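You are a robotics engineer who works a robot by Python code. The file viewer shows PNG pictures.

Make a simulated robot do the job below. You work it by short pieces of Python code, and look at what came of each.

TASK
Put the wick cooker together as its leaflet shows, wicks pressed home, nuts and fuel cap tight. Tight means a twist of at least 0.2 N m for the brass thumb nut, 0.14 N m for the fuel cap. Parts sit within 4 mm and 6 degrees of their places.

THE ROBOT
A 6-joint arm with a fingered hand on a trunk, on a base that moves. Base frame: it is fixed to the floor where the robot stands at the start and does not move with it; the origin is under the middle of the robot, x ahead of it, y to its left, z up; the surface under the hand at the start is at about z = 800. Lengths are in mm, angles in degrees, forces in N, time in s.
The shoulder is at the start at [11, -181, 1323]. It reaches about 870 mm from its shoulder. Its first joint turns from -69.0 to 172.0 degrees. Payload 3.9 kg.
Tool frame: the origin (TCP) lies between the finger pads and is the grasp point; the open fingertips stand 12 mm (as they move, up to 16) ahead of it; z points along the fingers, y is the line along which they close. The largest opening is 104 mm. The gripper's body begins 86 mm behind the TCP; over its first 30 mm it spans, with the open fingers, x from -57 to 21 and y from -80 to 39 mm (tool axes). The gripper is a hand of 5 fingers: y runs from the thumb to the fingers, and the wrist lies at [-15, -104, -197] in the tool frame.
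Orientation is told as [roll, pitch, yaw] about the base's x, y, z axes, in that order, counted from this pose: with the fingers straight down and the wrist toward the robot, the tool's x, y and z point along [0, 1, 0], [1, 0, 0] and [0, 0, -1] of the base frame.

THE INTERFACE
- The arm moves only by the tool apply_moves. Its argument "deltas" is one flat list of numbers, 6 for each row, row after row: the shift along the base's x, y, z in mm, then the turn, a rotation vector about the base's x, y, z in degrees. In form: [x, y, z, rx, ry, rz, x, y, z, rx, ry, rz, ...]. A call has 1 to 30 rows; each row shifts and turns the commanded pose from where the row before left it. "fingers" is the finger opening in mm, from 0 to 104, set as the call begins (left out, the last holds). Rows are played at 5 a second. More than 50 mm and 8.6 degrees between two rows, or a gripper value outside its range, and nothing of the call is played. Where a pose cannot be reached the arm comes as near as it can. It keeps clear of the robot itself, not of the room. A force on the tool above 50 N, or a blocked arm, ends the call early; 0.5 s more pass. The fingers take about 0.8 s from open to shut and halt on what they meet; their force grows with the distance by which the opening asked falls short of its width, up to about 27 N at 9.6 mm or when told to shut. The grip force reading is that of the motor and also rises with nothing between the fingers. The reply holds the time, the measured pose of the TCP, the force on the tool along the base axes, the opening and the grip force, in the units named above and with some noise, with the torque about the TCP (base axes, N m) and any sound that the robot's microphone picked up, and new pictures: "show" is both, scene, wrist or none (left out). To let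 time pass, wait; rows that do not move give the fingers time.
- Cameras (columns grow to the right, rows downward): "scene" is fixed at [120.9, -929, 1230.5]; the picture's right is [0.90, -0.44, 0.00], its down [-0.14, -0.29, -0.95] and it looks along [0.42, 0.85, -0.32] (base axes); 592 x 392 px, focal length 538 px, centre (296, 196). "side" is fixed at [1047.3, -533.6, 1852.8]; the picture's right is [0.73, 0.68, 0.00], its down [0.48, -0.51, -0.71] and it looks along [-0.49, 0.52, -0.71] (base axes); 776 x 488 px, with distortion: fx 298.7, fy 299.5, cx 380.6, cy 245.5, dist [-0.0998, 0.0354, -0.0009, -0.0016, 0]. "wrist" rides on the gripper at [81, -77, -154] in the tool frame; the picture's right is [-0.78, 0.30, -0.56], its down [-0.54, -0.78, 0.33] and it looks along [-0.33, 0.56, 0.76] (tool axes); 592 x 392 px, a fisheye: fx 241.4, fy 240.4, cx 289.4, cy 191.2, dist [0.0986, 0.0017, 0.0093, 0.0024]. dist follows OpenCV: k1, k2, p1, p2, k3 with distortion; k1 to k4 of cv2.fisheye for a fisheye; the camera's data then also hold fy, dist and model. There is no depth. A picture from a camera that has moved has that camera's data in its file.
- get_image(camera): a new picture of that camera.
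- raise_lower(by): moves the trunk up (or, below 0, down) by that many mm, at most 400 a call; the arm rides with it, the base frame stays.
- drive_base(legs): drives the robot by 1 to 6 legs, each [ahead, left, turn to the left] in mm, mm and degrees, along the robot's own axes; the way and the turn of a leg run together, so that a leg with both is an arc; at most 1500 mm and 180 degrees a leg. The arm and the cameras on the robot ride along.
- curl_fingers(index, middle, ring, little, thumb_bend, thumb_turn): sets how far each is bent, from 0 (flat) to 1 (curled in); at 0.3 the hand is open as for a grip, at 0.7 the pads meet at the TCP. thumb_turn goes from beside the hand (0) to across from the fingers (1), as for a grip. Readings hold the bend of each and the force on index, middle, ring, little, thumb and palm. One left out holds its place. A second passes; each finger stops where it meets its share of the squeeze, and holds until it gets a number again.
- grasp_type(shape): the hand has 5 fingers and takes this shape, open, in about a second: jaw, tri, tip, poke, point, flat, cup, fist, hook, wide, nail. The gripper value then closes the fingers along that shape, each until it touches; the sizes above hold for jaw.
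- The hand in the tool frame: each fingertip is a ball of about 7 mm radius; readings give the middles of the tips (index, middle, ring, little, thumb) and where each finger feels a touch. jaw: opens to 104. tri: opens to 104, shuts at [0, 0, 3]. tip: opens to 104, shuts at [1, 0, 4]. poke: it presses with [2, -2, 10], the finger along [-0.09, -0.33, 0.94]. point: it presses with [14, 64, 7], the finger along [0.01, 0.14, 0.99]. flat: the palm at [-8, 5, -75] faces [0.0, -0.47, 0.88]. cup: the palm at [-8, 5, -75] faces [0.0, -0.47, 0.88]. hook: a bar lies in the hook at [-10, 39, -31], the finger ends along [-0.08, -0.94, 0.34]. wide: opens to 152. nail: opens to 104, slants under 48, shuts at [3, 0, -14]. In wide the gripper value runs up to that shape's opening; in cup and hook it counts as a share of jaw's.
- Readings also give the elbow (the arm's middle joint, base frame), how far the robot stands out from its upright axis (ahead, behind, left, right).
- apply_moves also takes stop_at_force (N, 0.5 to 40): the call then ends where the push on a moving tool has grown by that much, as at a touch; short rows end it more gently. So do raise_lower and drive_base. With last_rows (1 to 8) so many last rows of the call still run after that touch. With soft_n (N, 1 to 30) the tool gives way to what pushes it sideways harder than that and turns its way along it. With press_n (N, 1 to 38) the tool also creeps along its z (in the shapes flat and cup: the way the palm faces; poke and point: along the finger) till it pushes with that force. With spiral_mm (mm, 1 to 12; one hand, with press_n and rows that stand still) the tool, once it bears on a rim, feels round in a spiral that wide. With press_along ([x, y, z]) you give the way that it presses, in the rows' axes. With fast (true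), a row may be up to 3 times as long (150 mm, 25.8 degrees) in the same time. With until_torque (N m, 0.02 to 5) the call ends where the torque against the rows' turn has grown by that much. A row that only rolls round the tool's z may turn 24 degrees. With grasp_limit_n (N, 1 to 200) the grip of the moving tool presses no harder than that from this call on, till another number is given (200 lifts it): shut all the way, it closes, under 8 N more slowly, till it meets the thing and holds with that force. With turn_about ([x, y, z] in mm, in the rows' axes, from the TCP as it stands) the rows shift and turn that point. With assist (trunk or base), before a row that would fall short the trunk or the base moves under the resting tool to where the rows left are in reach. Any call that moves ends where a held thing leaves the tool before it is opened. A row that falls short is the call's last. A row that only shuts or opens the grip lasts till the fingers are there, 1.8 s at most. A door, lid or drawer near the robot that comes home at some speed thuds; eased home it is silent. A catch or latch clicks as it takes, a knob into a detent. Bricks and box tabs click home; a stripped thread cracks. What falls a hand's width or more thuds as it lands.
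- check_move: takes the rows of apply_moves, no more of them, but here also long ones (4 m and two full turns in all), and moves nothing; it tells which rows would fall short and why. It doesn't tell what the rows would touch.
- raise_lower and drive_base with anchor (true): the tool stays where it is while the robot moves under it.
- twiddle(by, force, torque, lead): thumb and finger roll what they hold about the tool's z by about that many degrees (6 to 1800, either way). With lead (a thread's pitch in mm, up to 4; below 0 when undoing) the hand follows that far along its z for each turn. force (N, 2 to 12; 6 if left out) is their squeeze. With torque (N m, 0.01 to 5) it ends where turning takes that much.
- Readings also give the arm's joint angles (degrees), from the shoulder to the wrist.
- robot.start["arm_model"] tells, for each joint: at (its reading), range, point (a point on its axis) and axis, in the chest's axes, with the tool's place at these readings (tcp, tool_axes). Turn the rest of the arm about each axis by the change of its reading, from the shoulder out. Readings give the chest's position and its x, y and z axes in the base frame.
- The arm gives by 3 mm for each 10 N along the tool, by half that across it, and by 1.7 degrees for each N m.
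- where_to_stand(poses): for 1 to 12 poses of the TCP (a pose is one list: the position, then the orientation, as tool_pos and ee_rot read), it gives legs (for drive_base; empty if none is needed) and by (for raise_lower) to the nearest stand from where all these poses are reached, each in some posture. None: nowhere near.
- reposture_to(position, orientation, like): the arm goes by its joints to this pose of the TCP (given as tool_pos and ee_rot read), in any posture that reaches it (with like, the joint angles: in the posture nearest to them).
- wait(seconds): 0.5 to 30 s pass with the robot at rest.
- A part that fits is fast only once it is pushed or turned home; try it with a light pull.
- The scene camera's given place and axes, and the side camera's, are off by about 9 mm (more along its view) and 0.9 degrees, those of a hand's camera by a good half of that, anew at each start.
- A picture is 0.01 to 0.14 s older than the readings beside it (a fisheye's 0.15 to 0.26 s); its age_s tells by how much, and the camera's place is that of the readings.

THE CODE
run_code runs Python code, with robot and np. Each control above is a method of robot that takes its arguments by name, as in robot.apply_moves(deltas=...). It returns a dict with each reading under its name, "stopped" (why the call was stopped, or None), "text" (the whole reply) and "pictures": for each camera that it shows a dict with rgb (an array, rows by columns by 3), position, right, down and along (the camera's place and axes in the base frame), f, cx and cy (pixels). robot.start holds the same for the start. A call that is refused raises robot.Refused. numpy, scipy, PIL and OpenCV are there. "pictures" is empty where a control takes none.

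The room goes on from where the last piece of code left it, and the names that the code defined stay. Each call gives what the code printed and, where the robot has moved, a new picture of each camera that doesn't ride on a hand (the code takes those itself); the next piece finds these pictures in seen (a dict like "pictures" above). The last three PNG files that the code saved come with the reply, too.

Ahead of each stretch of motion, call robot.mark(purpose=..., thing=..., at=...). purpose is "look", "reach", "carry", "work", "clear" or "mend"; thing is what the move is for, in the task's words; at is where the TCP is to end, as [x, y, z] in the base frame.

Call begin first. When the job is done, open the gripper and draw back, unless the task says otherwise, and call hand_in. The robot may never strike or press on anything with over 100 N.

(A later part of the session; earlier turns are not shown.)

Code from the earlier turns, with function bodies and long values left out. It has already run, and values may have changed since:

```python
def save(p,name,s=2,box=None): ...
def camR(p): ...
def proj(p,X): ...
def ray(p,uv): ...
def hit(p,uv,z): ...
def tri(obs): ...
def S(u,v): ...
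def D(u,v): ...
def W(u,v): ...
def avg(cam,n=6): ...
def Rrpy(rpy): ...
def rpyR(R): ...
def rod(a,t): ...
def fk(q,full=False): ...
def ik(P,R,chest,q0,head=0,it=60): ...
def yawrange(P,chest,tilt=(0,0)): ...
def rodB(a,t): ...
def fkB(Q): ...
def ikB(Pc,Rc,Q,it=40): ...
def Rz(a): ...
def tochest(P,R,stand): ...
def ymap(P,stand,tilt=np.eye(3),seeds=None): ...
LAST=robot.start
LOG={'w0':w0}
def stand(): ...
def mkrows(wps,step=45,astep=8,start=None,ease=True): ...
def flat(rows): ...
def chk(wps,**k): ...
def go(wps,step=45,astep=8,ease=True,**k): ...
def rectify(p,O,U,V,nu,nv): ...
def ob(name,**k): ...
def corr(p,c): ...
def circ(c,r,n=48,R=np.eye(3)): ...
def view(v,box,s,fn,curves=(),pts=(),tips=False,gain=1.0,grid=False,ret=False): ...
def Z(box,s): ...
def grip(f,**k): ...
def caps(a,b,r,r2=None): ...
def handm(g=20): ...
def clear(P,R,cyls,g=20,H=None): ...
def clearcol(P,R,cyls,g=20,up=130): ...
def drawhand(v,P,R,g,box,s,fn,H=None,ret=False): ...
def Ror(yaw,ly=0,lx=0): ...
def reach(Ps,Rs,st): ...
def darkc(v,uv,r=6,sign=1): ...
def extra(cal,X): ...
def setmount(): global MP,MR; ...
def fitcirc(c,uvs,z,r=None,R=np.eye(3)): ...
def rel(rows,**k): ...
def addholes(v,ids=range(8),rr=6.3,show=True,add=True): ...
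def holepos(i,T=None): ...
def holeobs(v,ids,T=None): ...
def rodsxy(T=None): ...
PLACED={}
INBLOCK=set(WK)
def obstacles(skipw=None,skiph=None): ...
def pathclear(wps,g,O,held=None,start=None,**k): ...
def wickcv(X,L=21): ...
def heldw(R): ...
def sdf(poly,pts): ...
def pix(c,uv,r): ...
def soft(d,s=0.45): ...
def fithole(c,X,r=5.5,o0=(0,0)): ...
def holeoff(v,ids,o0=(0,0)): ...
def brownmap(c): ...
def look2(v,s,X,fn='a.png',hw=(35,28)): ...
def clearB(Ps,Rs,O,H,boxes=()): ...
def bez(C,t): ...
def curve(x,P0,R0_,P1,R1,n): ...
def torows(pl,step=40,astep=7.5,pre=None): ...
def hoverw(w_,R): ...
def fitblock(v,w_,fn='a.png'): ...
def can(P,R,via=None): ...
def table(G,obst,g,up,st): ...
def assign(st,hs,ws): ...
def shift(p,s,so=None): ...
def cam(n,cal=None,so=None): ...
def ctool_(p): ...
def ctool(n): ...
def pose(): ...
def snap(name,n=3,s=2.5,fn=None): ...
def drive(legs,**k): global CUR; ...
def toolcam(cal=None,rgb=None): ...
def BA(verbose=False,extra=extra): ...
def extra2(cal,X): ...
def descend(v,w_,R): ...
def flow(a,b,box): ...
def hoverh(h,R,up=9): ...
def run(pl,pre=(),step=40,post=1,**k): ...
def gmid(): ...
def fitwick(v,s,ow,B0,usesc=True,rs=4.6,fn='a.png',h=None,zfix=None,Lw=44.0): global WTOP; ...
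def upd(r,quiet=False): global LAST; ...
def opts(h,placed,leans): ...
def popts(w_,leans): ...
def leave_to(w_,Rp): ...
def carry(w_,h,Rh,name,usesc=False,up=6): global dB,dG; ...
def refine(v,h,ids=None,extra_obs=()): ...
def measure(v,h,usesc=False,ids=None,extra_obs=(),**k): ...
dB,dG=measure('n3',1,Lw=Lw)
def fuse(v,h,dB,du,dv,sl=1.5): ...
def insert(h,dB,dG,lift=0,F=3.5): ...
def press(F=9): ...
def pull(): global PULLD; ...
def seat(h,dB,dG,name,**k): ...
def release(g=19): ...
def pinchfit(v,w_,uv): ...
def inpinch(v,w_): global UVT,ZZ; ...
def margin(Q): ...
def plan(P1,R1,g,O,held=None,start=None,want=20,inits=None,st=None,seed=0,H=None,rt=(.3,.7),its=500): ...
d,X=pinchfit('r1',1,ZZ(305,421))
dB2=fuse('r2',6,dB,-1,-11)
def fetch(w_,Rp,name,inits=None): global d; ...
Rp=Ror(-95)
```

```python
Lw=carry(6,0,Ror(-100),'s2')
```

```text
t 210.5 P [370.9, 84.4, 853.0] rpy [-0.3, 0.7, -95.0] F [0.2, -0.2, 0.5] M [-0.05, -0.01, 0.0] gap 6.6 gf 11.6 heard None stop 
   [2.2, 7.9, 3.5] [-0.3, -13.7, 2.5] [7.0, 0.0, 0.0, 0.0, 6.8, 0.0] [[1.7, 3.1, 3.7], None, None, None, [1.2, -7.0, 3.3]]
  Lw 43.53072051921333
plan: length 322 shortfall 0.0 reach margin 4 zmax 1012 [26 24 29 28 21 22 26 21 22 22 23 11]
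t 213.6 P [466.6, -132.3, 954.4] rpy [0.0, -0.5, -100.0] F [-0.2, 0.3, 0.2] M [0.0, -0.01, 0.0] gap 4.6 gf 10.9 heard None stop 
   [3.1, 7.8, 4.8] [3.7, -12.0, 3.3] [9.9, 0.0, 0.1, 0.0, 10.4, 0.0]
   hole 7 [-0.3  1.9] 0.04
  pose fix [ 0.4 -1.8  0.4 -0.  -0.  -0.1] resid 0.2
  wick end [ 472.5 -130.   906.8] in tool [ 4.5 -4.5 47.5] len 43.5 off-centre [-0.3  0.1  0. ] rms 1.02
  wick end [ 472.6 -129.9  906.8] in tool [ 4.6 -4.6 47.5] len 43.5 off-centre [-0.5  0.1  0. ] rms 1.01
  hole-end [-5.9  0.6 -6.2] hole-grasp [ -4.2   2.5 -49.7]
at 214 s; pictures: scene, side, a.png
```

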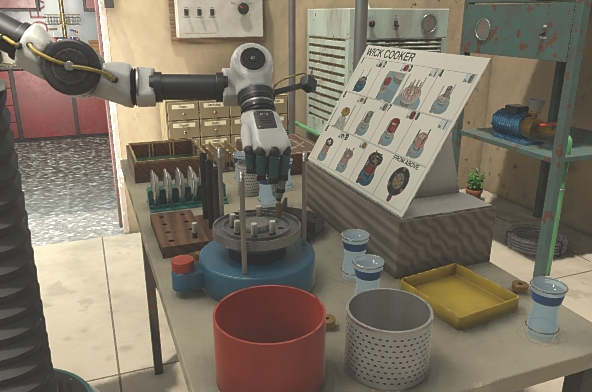

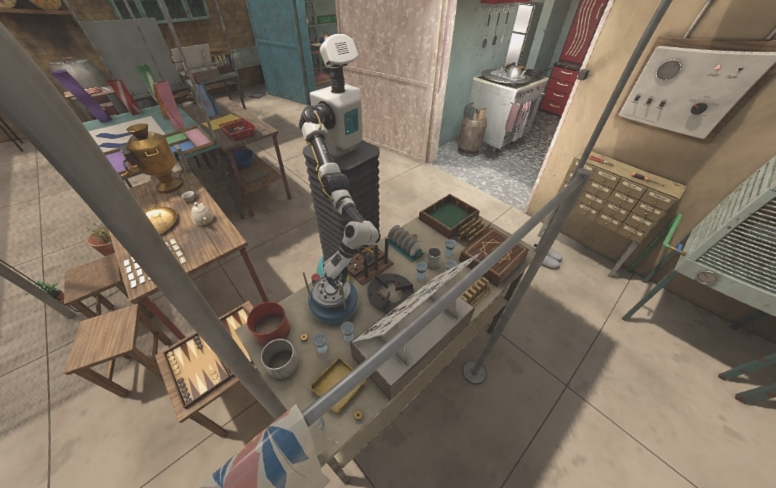

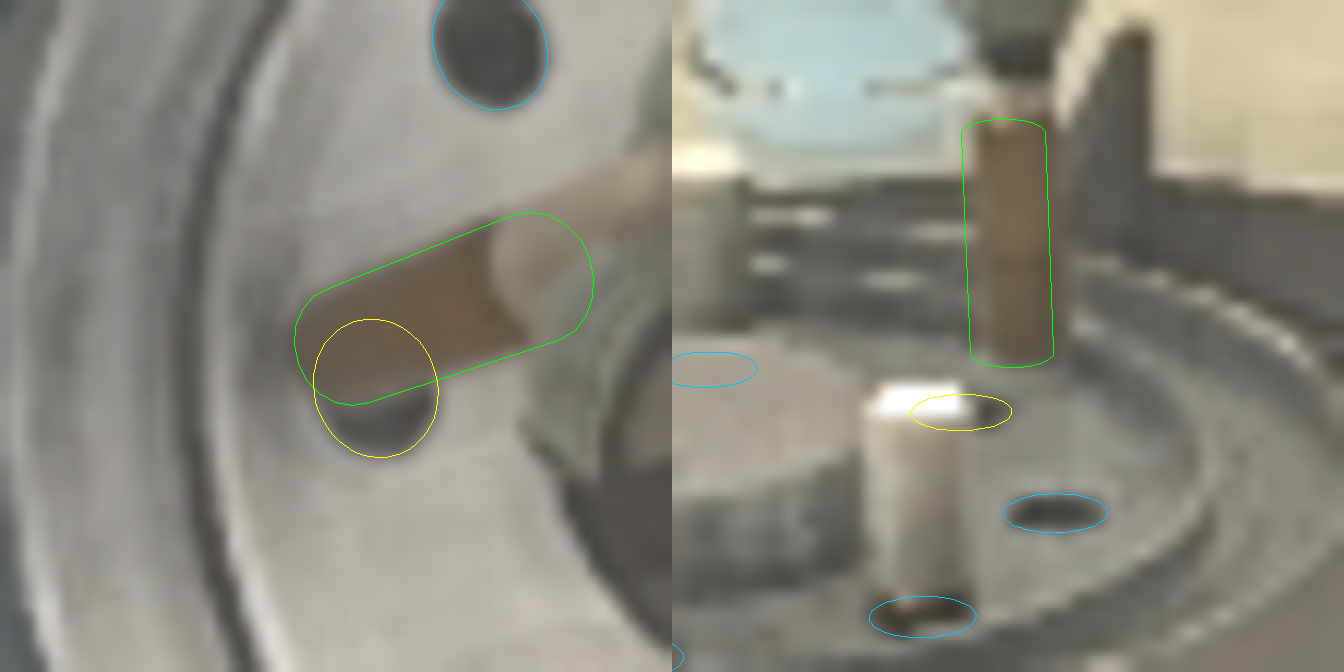

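```python
dB2=fuse('s2',0,dB,13,-9)
rel([[dB2[0]*.6,dB2[1]*.6,-1.5],[dB2[0]*.4,dB2[1]*.4,dB2[2]+4.5],[0,0,0],[0,0,0]]); print(LAST['fingertips'][0],LAST['fingertips'][4])
snap('s3'); dB,dG=measure('s3',0,Lw=42.7)
```

```text
fused hole-end [-6.7  0.5 -7.2]
t 215.1 P [460.3, -131.2, 950.8] rpy [0.1, -0.5, -99.9] F [0.2, 0.9, -0.5] M [-0.01, -0.03, 0.03] gap 5.0 gf 11.1 heard None stop 
[1.3, 6.9, 3.6] [2.6, -11.9, 3.0]
   hole 7 [0.3 1.4] 0.05
  pose fix [ 0.7 -1.1  0.1 -0.  -0.  -0. ] resid 0.1
  wick end [ 465.8 -128.5  904.7] in tool [ 3.8 -4.3 45.9] len 42.7 off-centre [-0.  0.  0.] rms 0.99
  wick end [ 466.1 -128.2  904.8] in tool [ 4.  -4.6 45.9] len 42.7 off-centre [ 0. -0. -0.] rms 0.94
  hole-end [ 0.6 -1.1 -4.1] hole-grasp [  3.    0.3 -46.7]
at 215 s; pictures: scene, side, a.png
```

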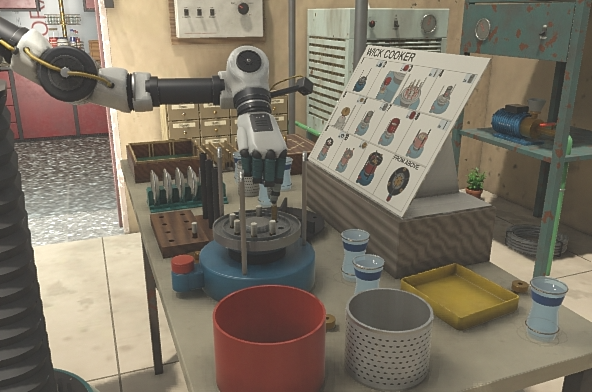

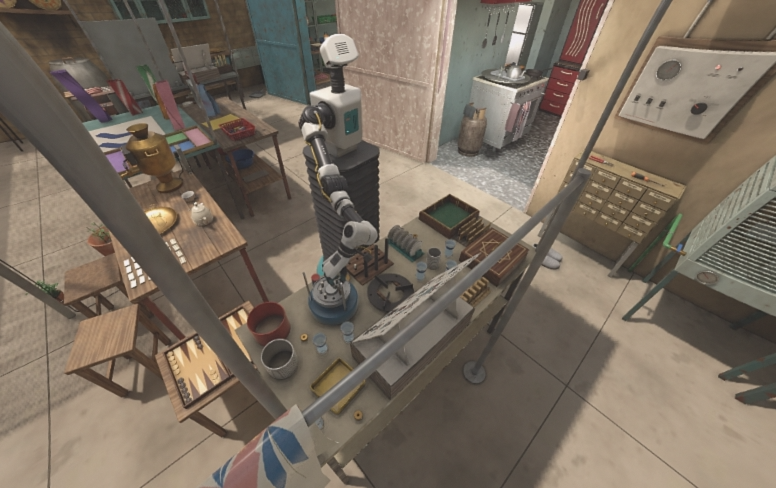

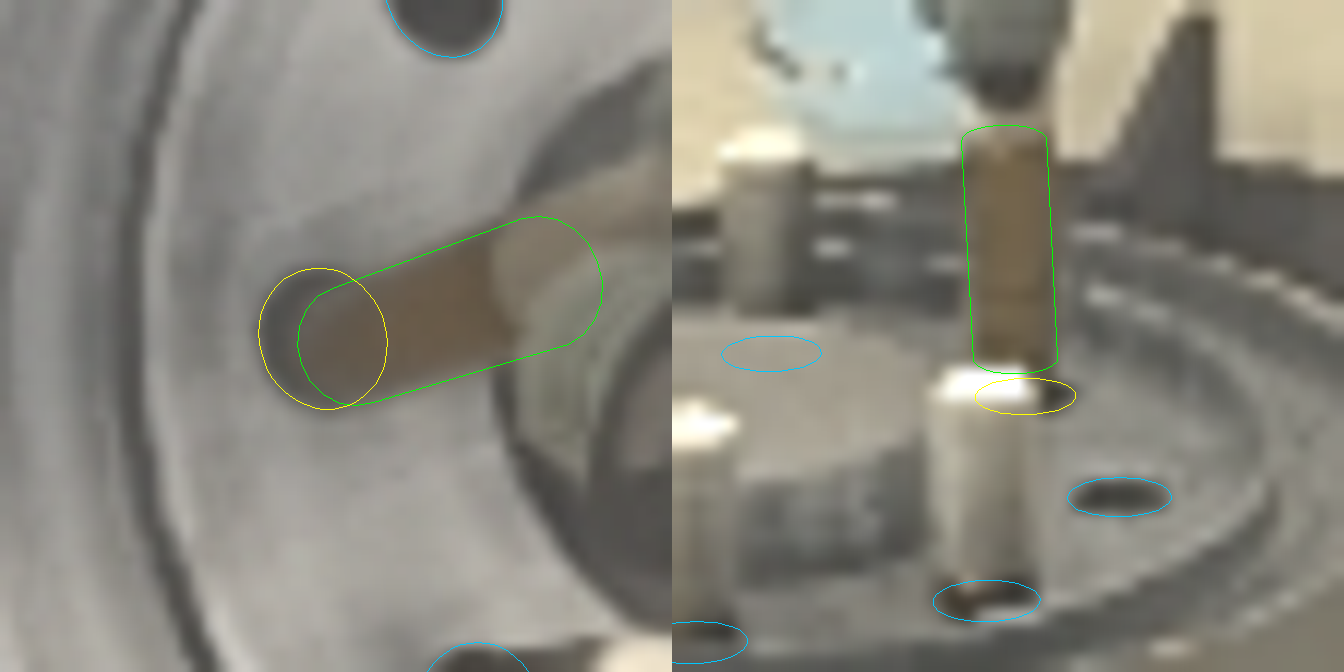

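```python
dB2=fuse('s3',0,dB,4,0)
ok=seat(0,dB2,dB2+0.6*(dG-WTOP-dB)*[1,1,0],'s4')
```

```text
fused hole-end [ 0.4 -1.  -4.2]
t 217.9 P [462.7, -130.3, 922.5] rpy [0.1, -0.5, -100.0] F [1.6, 0.1, 1.4] M [-0.01, -0.06, -0.06] gap 4.9 gf 10.6 heard snap stop stopped in row 11: the force on the tool changed by as much as was ask
  depth 24.1 [1.7, 6.6, 3.9] [1.1, -12.9, 2.5] [10.3, 0.0, 0.0, 0.1, 10.6, 0.0] [[2.4, 2.9, 4.1], None, None, None, [1.9, -8.5, 3.1]]
t 218.6 P [462.5, -130.6, 922.9] rpy [0.0, -0.4, -99.9] F [1.1, 2.1, -2.0] M [-0.01, 0.02, 0.03] gap 4.5 gf 10.6 heard None stop 
  pull 2.0 mm: mean F [1.46, 2.78, -0.5] rose 0.4
SEATED
at 219 s; pictures: scene, side, a.png
```

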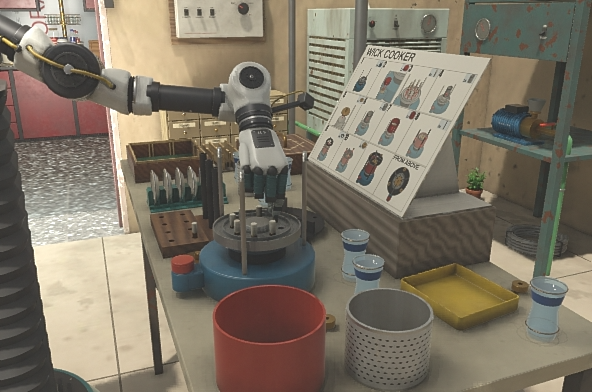

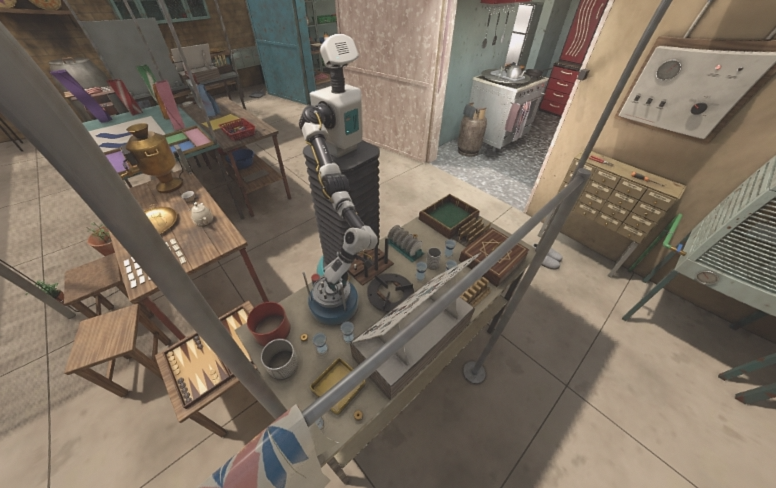

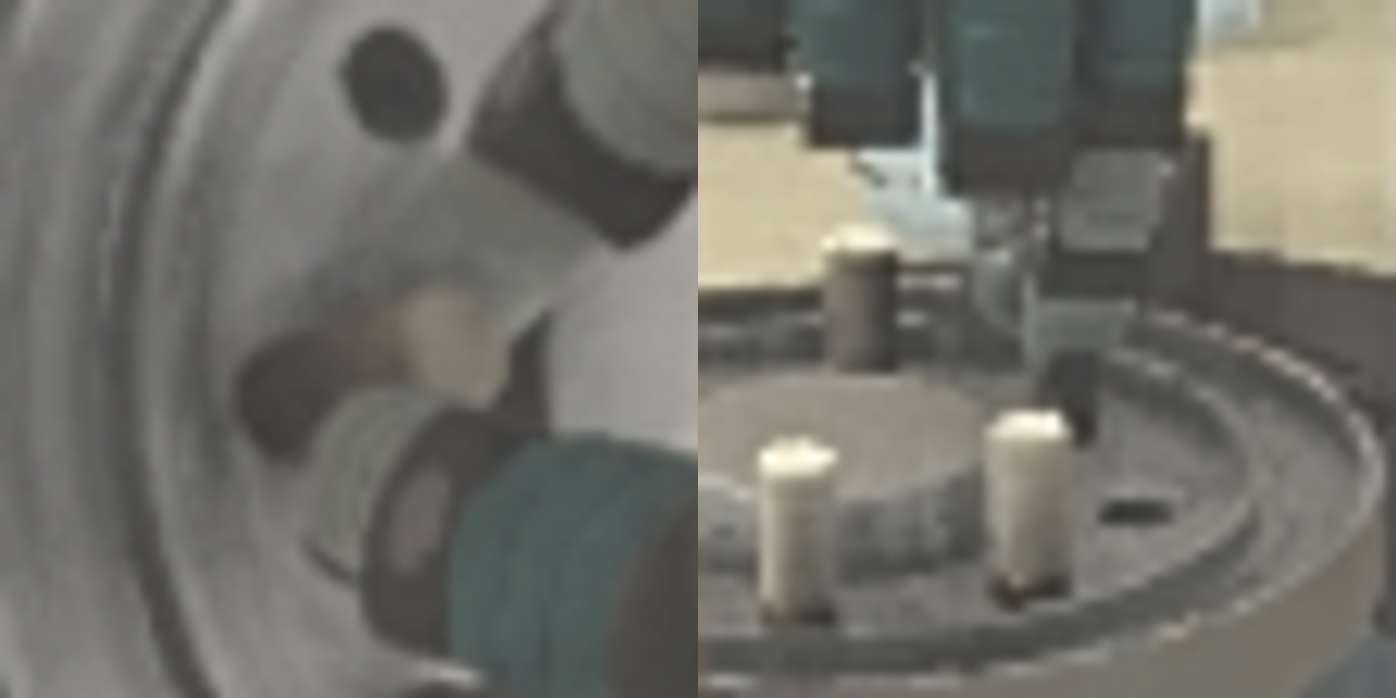

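```python
H=handm(19)[::2]; opts(7,[0,1,2,3,4,5,6],[(0,0)])
release(20)
Rp=Ror(-55); fetch(5,Rp,'t1')
```

```text
hole 7 (0, 0) -90:(24,0) -80:(25,1) -70:(25,3) -60:(23,6) -50:(19,9) -40:(14,13)
t 219.6 P [461.5, -131.7, 923.2] rpy [0.0, -0.5, -100.0] F [0.3, 0.0, 0.9] M [-0.03, 0.01, 0.01] gap 21.4 gf 0.1 heard None stop 
   [0.1, 0.0, 0.0, 0.0, 0.0, 0.0]
plan: length 309 shortfall 0.0 reach margin 13 zmax 1015 [18 32 29 24 20 22 22 21 23 25 27 25]
t 223.8 P [370.1, 39.5, 852.3] rpy [0.2, 0.1, -55.4] F [-0.1, 0.4, -0.6] M [0.01, 0.06, 0.02] gap 22.8 gf 0.1 heard None stop 
  top [369.1  42.5 855. ] vs map [ 0.2  1.  -0.5] in tool [ 0.7 -2.7  3.1] move [0.3 0.3 0.5] in pinch axes [-0.4 -0.1]
   [0.9, 16.9, 3.6] [0.2, -17.9, 2.7]
at 224 s; pictures: scene, side, a.png
```

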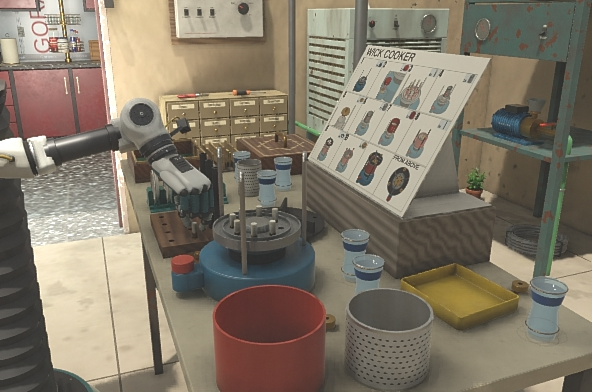

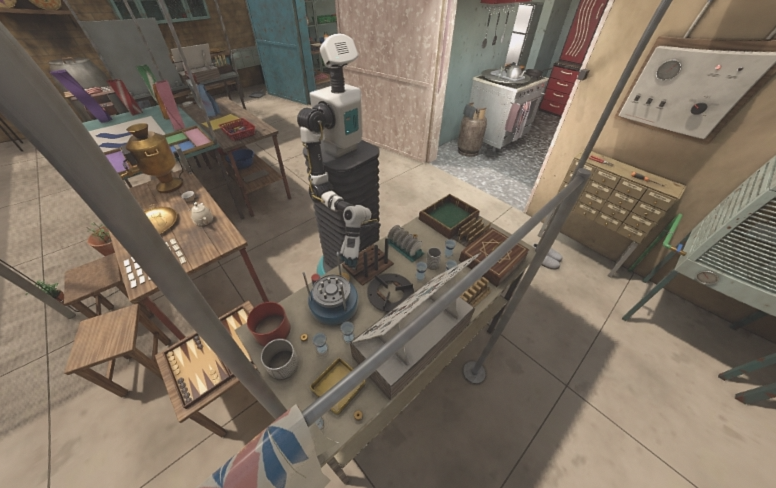

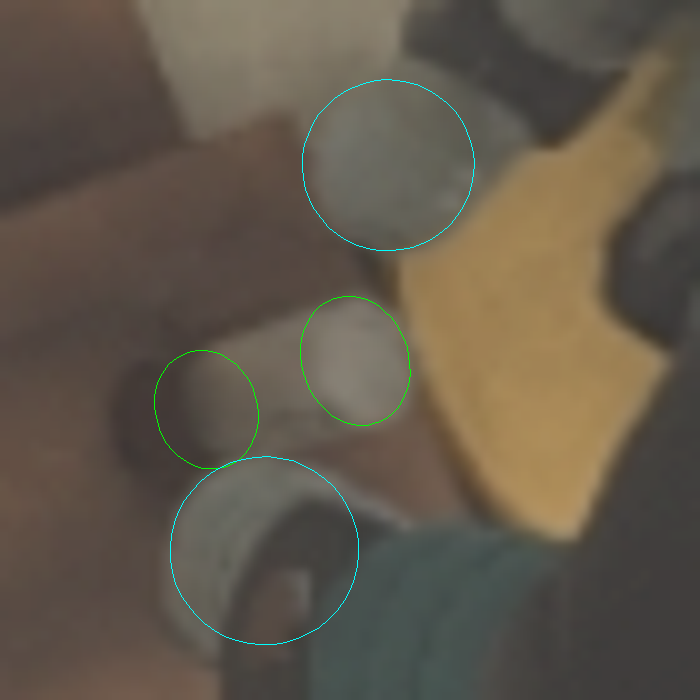

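```python
Lw=carry(5,7,Ror(-45),'t2')
```

```text
t 225.3 P [370.1, 39.7, 852.1] rpy [0.2, 0.1, -55.4] F [0.6, 0.7, -0.6] M [-0.02, -0.01, 0.01] gap 9.1 gf 10.9 heard None stop 
   [0.5, 9.4, 3.2] [-0.2, -10.4, 1.9] [9.8, 0.0, 0.1, 0.0, 9.6, 0.0] [[-0.3, 4.8, 2.4], None, None, None, [-0.2, -4.6, 2.4]]
bad grip
at 225 s; pictures: scene, side
```

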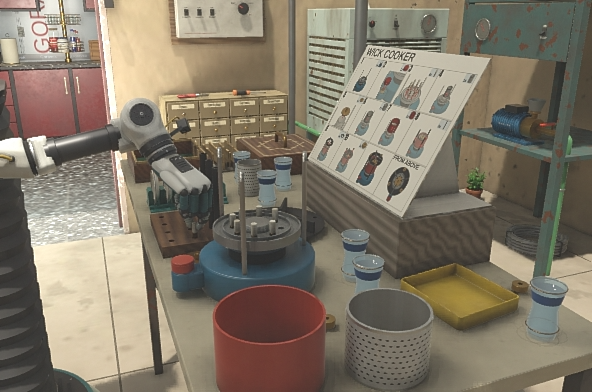

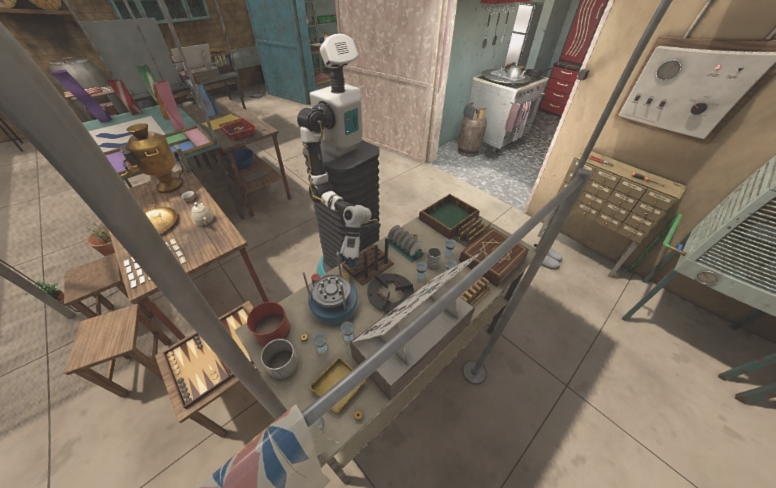

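```python
w_,h,Rh=5,7,Ror(-45)
INBLOCK.discard(w_); P,R=pose(); Lw=float((P+R@gmid())[2]-(855.5-49.0))-0.8; print(Lw)
pl=plan(hoverh(h,Rh,6+Lw-44),Rh,10,obstacles(),held=heldw(Rh),start=(P+[0,0,30],R))
if pl['ok']:
    robot.mark(purpose='carry',thing='wick',at=[float(v) for v in hoverh(h,Rh,-24)])
    r=run(pl,pre=[[0,0,10],[0,0,20]],post=2)
    if r:
        print(r['fingertips'][0],r['fingertips'][4],r['finger forces']); snap('t2'); dB,dG=measure('t2',7,Lw=Lw)
        cv=sum([wickcv(holepos(i)+[0,0,24.5],22) for i in PLACED],[])+[circ(holepos(7),5.5)]
        view('t2',(205,190,325,310),8,'b.png',cv,gain=1.4)
```

```text
42.25141568041791
plan: length 331 shortfall 0.0 reach margin 15 zmax 1012 [26 26 23 24 20 22 21 26 20 25 10  8]
t 228.9 P [466.0, -162.4, 953.2] rpy [-0.1, 0.1, -44.7] F [0.0, -0.3, -0.2] M [0.0, -0.02, -0.01] gap 9.1 gf 10.5 heard None stop 
[0.5, 9.4, 3.2] [0.0, -10.6, 2.2] [9.4, 0.0, 0.1, 0.0, 9.2, 0.0]

  pose fix [0. 0. 0. 0. 0. 0.] resid None
  wick end [ 463.6 -160.7  908.3] in tool [-1.2 -2.3 44.9] len 42.3 off-centre [-1.1 -1.1  0. ] rms 0.75
  wick end [ 463.5 -160.9  908.3] in tool [-1.4 -2.3 44.9] len 42.3 off-centre [-0.9 -0.9  0. ] rms 0.81
  hole-end [-0.1  0.4 -7.7] hole-grasp [ -2.5   0.4 -49.9]
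at 229 s; pictures: scene, side, a.png, b.png
```

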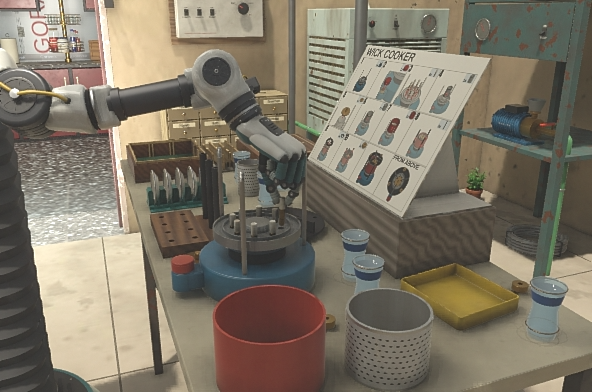

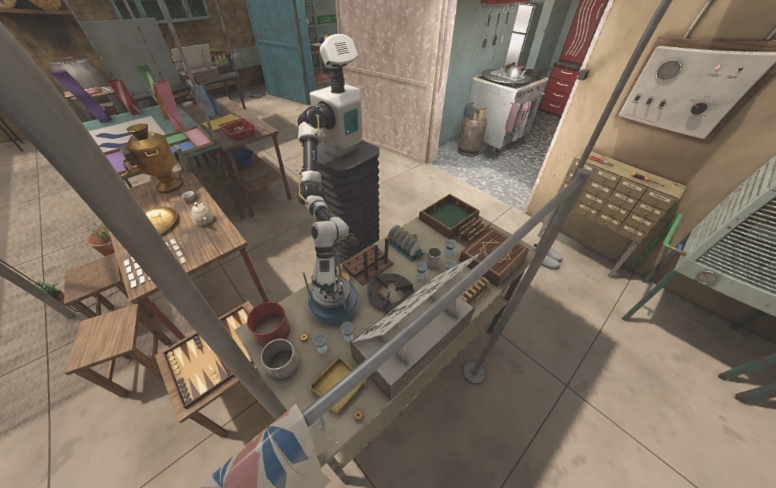

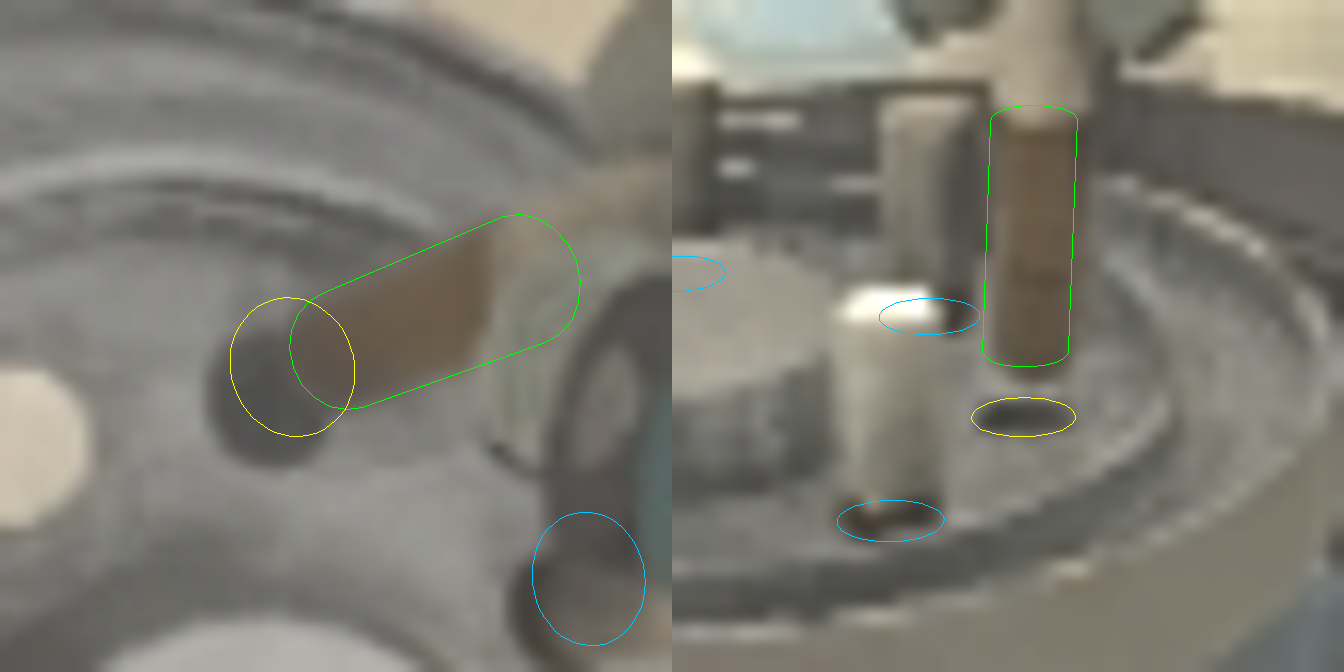

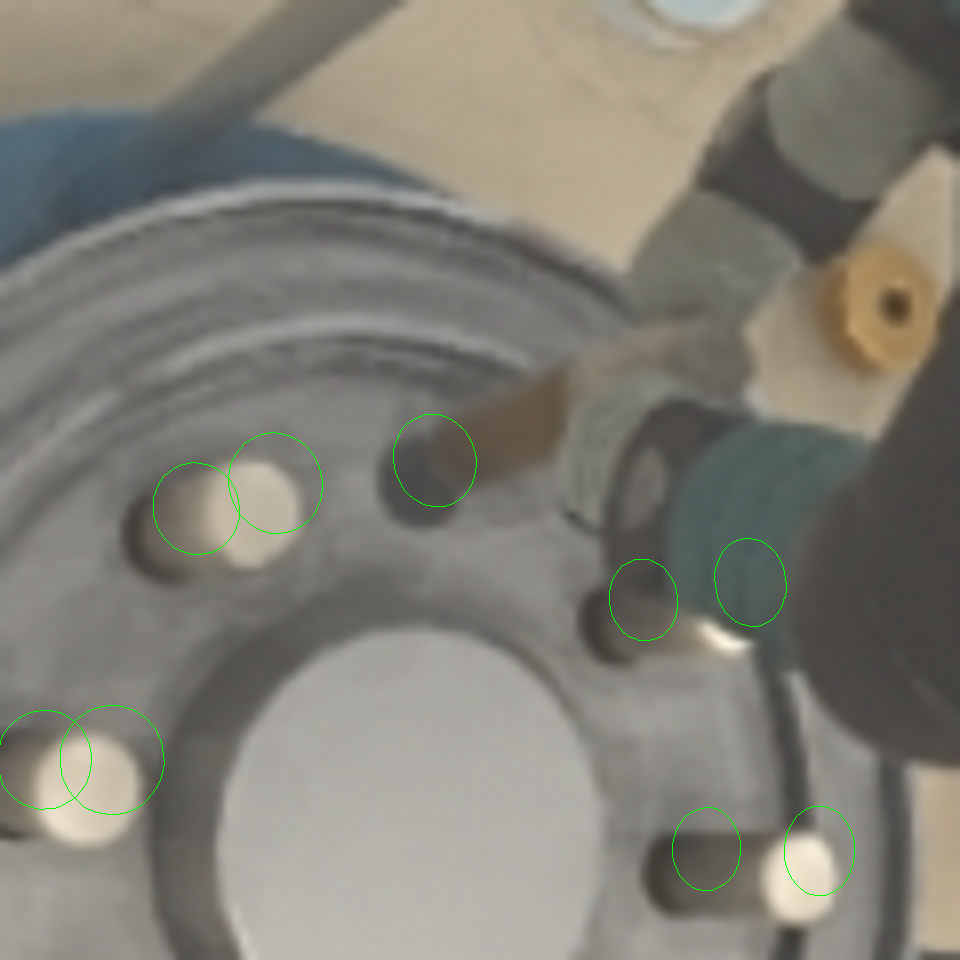

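```python
z_=Z((205,190),8); up=np.array([0,0,24.5])
eo=[(holepos(0)+up,z_(251,513),.3),(holepos(1)+up,z_(87,790),.3),(holepos(5)+up,z_(800,878),.3),(holepos(7),z_(420,481),.2)]
dB,dG=measure('t2',7,extra_obs=eo,Lw=Lw)
```

```text
pose fix [ 1.8 -2.9  0.7  0.1  0.1  0. ] resid 1.5
  wick end [ 465.5 -163.6  908.9] in tool [-1.2 -2.3 44.9] len 42.3 off-centre [-1.1 -1.1  0. ] rms 0.75
  wick end [ 465.4 -163.8  908.9] in tool [-1.4 -2.3 44.9] len 42.3 off-centre [-0.9 -0.9  0. ] rms 0.81
  hole-end [-1.9  3.3 -8.2] hole-grasp [ -4.4   3.4 -50.4]
at 229 s; pictures: a.png
```

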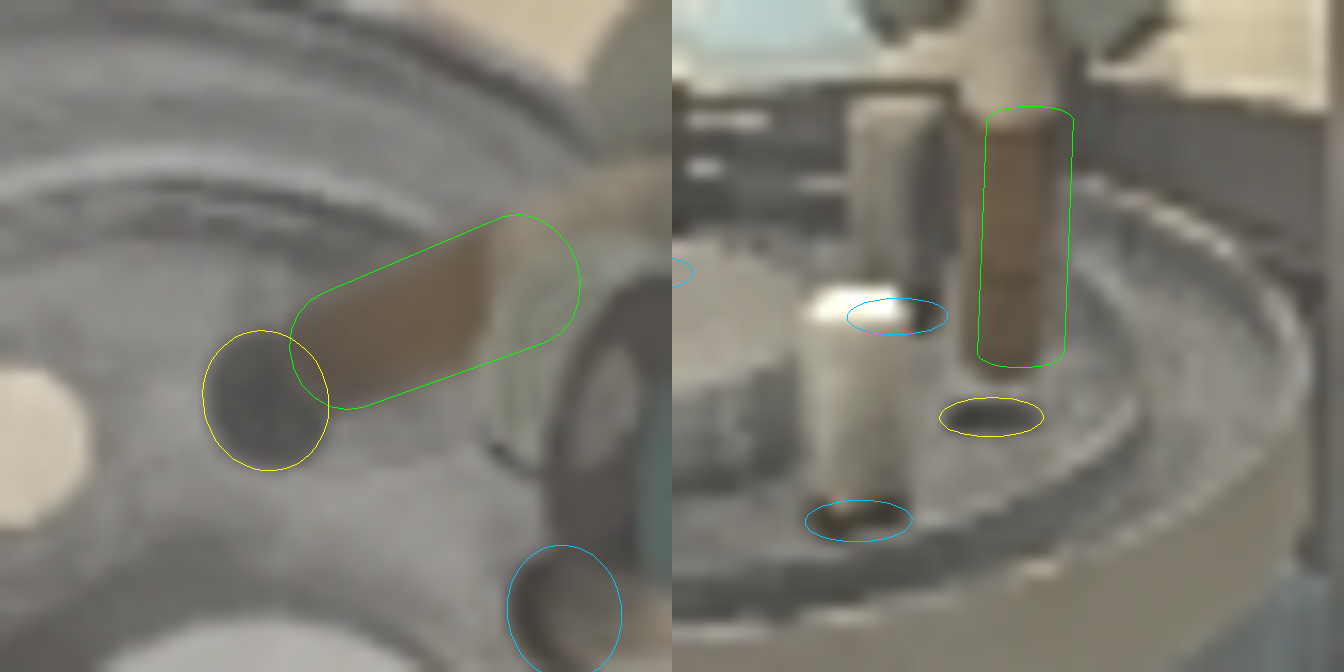

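```python
dB2=fuse('t2',7,dB,-17,10)
rel([[dB2[0]*0.8,dB2[1]*0.8,-3],[0,0,0],[0,0,0],[0,0,0]]); print(LAST['fingertips'][0],LAST['fingertips'][4])
snap('t3'); cv=sum([wickcv(holepos(i)+[0,0,24.5],22) for i in PLACED],[])+[circ(holepos(7),5.5)]
dB,dG=measure('t3',7,Lw=Lw+0.7); view('t3',(205,190,325,310),8,'b.png',cv,gain=1.4)
```

```text
fused hole-end [-1.2  3.2 -7.9]
t 229.8 P [465.2, -160.6, 951.4] rpy [-0.1, 0.0, -44.7] F [0.5, -0.6, -0.3] M [-0.01, 0.0, 0.0] gap 9.1 gf 10.9 heard None stop 
[0.5, 9.4, 3.2] [0.0, -10.6, 2.2]

  pose fix [0. 0. 0. 0. 0. 0.] resid None
  wick end [ 462.7 -159.3  905.5] in tool [-0.8 -2.5 45.6] len 43.0 off-centre [-1.8 -1.8  0. ] rms 0.86
  wick end [ 462.5 -159.6  905.5] in tool [-1.2 -2.5 45.6] len 43.0 off-centre [-1.2 -1.2  0. ] rms 0.91
  hole-end [ 0.9 -0.9 -4.9] hole-grasp [ -1.5  -0.6 -47.8]
at 230 s; pictures: scene, side, a.png, b.png
```

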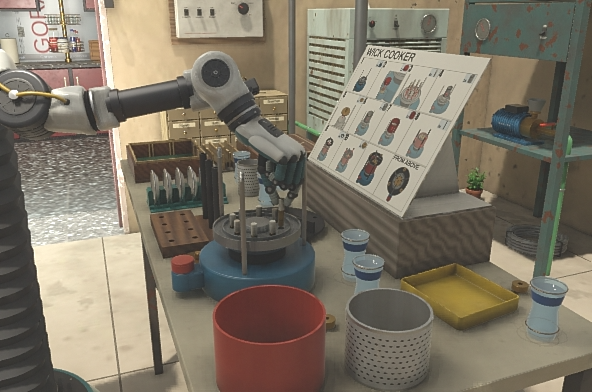

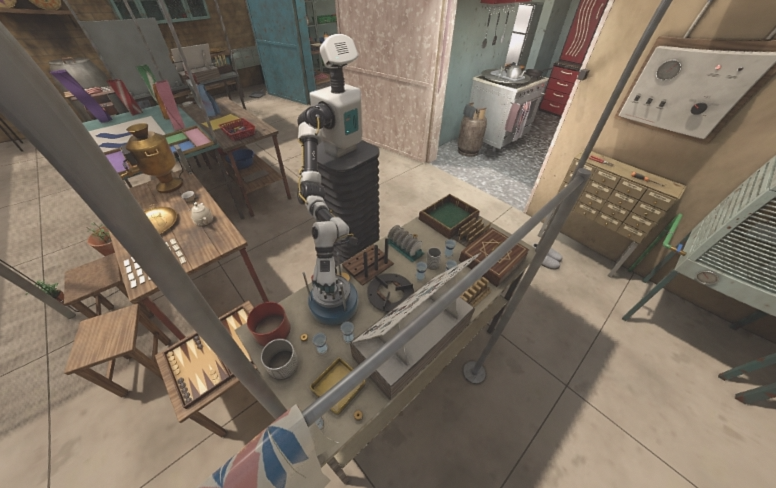

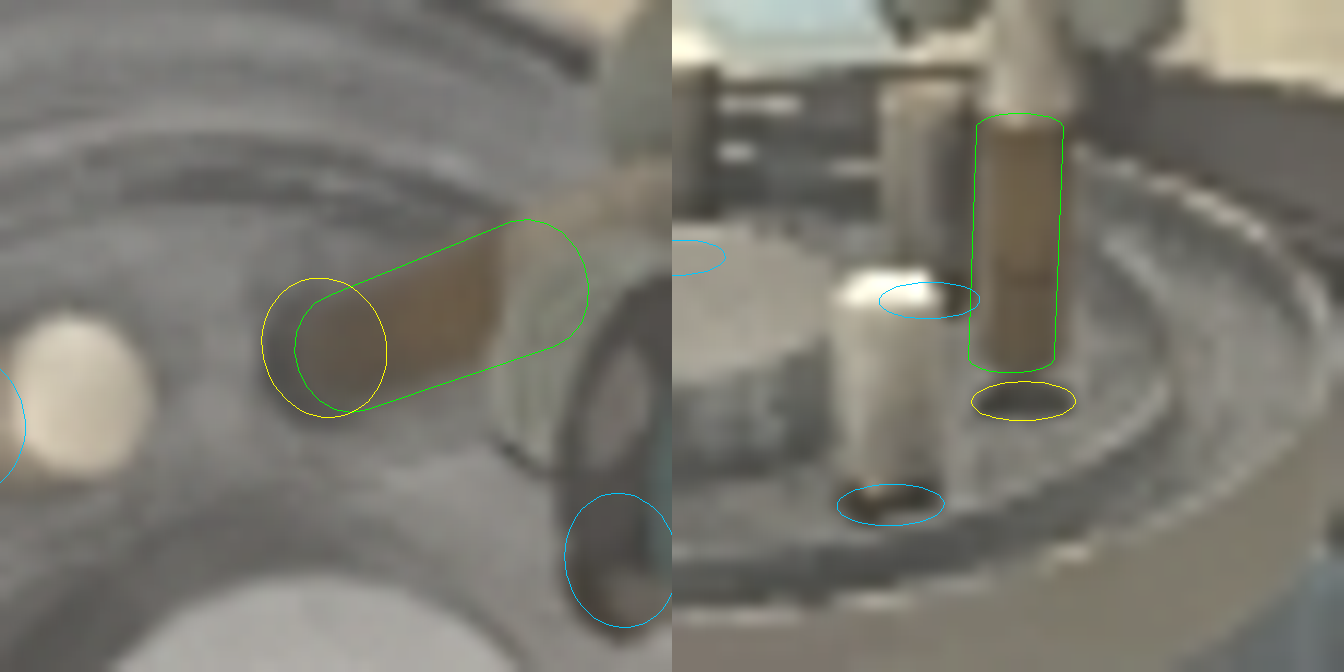

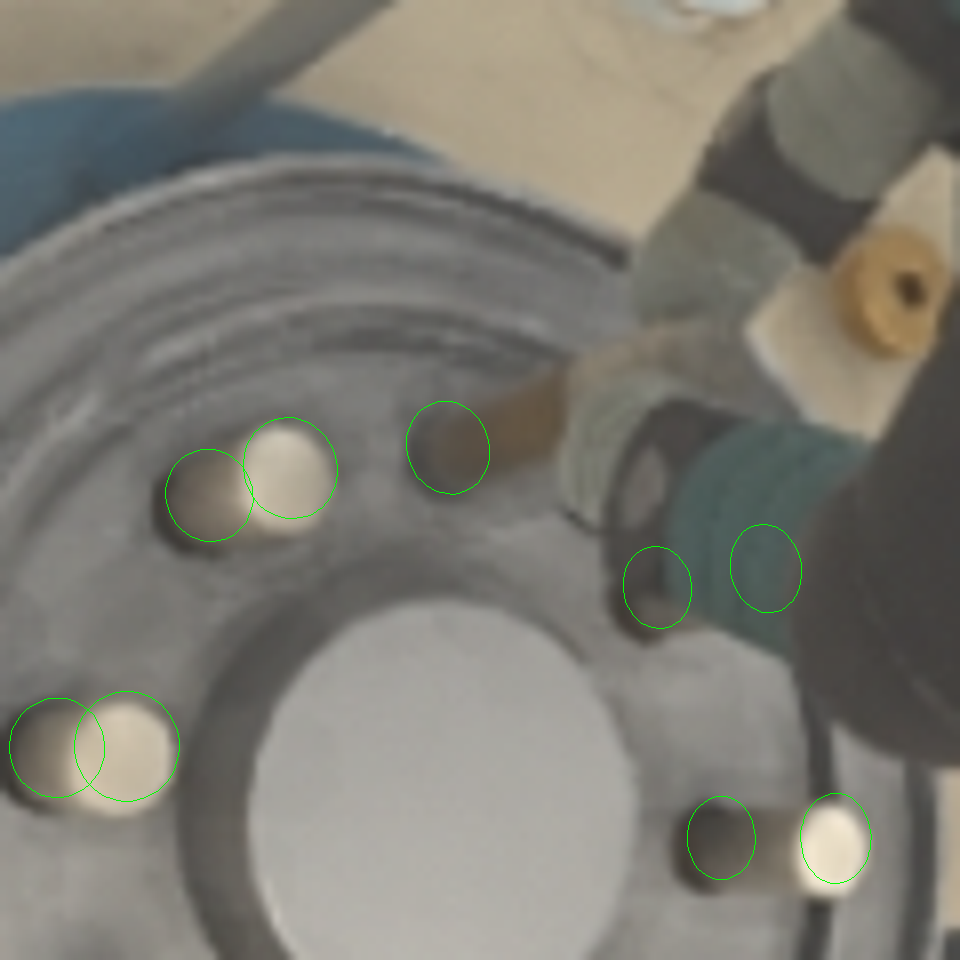

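```python
dB2=np.array([-0.1,-0.1,-5.0])
ok=seat(7,dB2,dB2+[-0.8,0.6,0],'t4')
```

```text
t 232.6 P [463.5, -159.6, 920.9] rpy [-0.1, 0.0, -44.6] F [0.6, 0.1, -0.3] M [0.0, 0.01, 0.01] gap 8.6 gf 11.1 heard snap stop stopped in row 12: the force on the tool changed by as much as was ask
  depth 25.5 [0.5, 9.4, 3.2] [0.7, -9.8, 1.9] [10.1, 0.0, 0.0, 0.0, 9.0, 0.0] [[-0.3, 4.6, 3.8], None, None, None, [-0.1, -5.1, 2.8]]
t 233.3 P [463.4, -159.4, 921.2] rpy [-0.1, 0.0, -44.7] F [1.6, -0.6, -0.3] M [-0.02, -0.03, -0.01] gap 8.7 gf 11.2 heard None stop 
  pull 1.2 mm: mean F [1.59, -0.59, -0.63] rose 0.3
SEATED
at 233 s; pictures: scene, side, a.png
```

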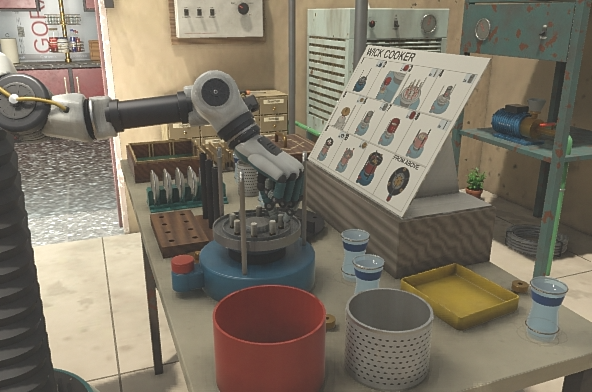

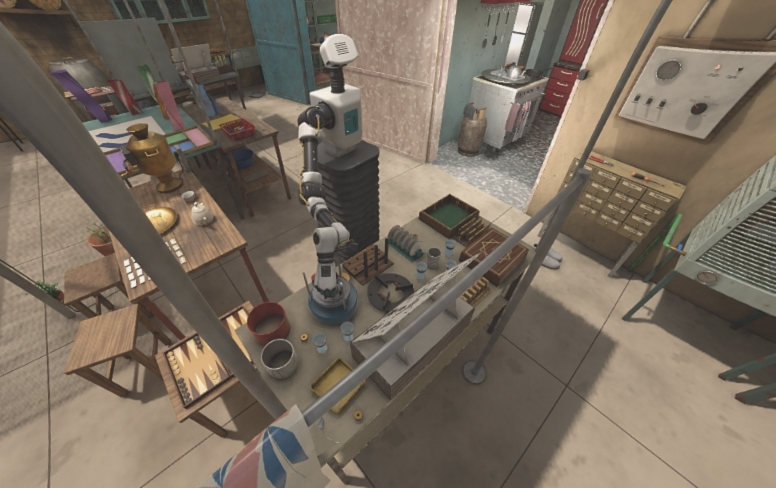

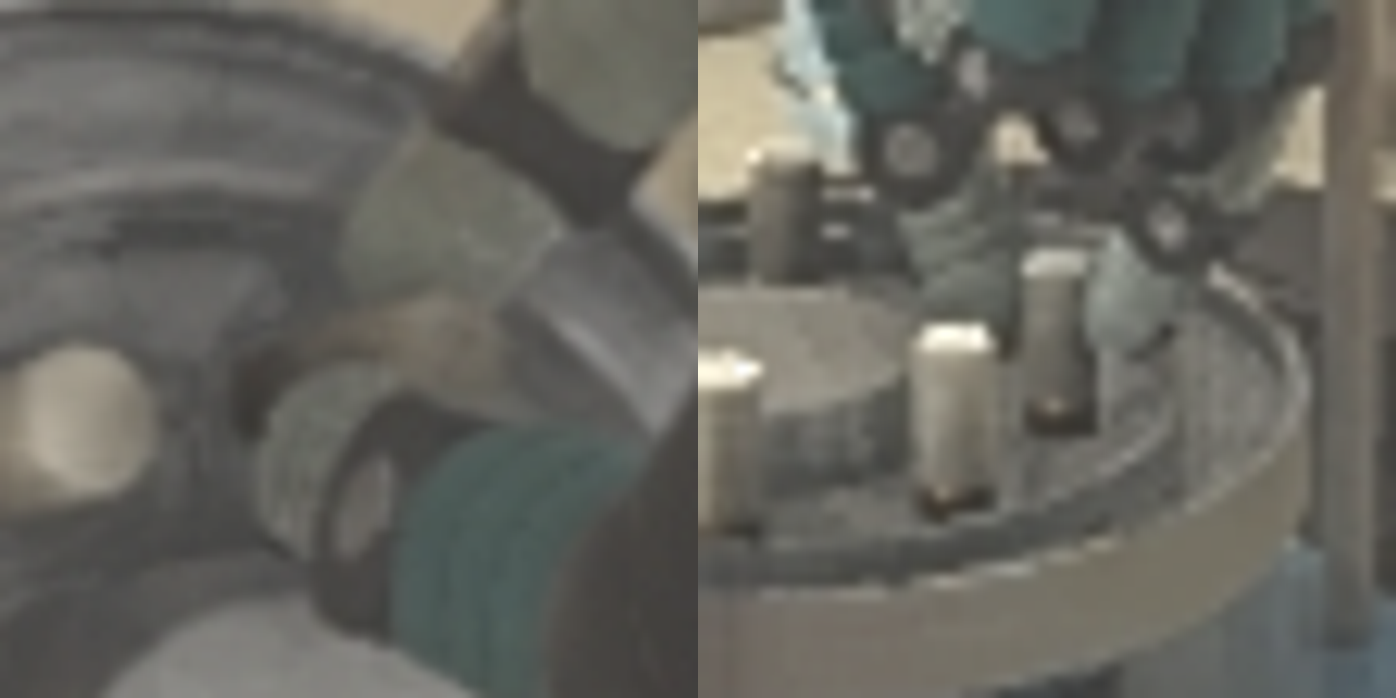

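```python
print(LAST['text'])
save(LOG['w1'],'a.png',2.5); save(LOG['m1'],'b.png',2.5); save(LOG['w2'],'c.png',2.5)
import os; print(os.listdir('.'))
```

```text
clock: 233.3
tool_pos: [463.4, -159.4, 921.2]
ee_rot: [-0.1, 0.0, -44.7]
wrist_force: [1.6, -0.6, -0.3]
mean force: [1.59, -0.59, -0.63]
moment: [-0.02, -0.03, -0.01]
finger_gap: 8.7
gripper_force: 11.2
shape: tip
bend: [0.68, 1.0, 1.0, 1.0, 0.67, 1.0]
finger forces: [10.4, 0.1, 0.0, 0.0, 8.2, 0.1]
fingertips: [[0.5, 9.4, 3.2], [-7.6, -1.5, -59.4], [-25.2, -5.0, -65.0], [-37.0, -5.8, -70.9], [0.7, -9.8, 1.9]]
touch: [[0.4, 4.7, 3.5], -, -, -, [0.2, -4.9, 1.6]]
joint angles: [32.0, 31.3, 0.0, 60.3, 6.8, -63.6, 33.0]
elbow: [103.4, 57.0, 1101.8]
joints allow a turn about the tool's z of: [50.0, -60.0]
trunk travel left (down, up): [-425.0, 32.0]
robot x, y, heading: [-79.6, 411.0, -0.4]
stands out: [588.0, 310.0, 284.0, 628.0]
chest position: [-105.5, 405.8, 1323.0]
chest axes: [[1.0, -0.0061, -0.005], [0.0061, 1.0, 0.004], [0.0049, -0.004, 1.0]]
['now.json', '.link', 'sd.png', 'm5.png', '.new', 'a.png', '.mark', 'c.png', 'sc.png', 'm6.png', 'w.png', '.shown', 'm4.png', 'printed.txt', 'pics', 'b.png']
at 233 s; pictures: a.png, b.png, c.png
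```

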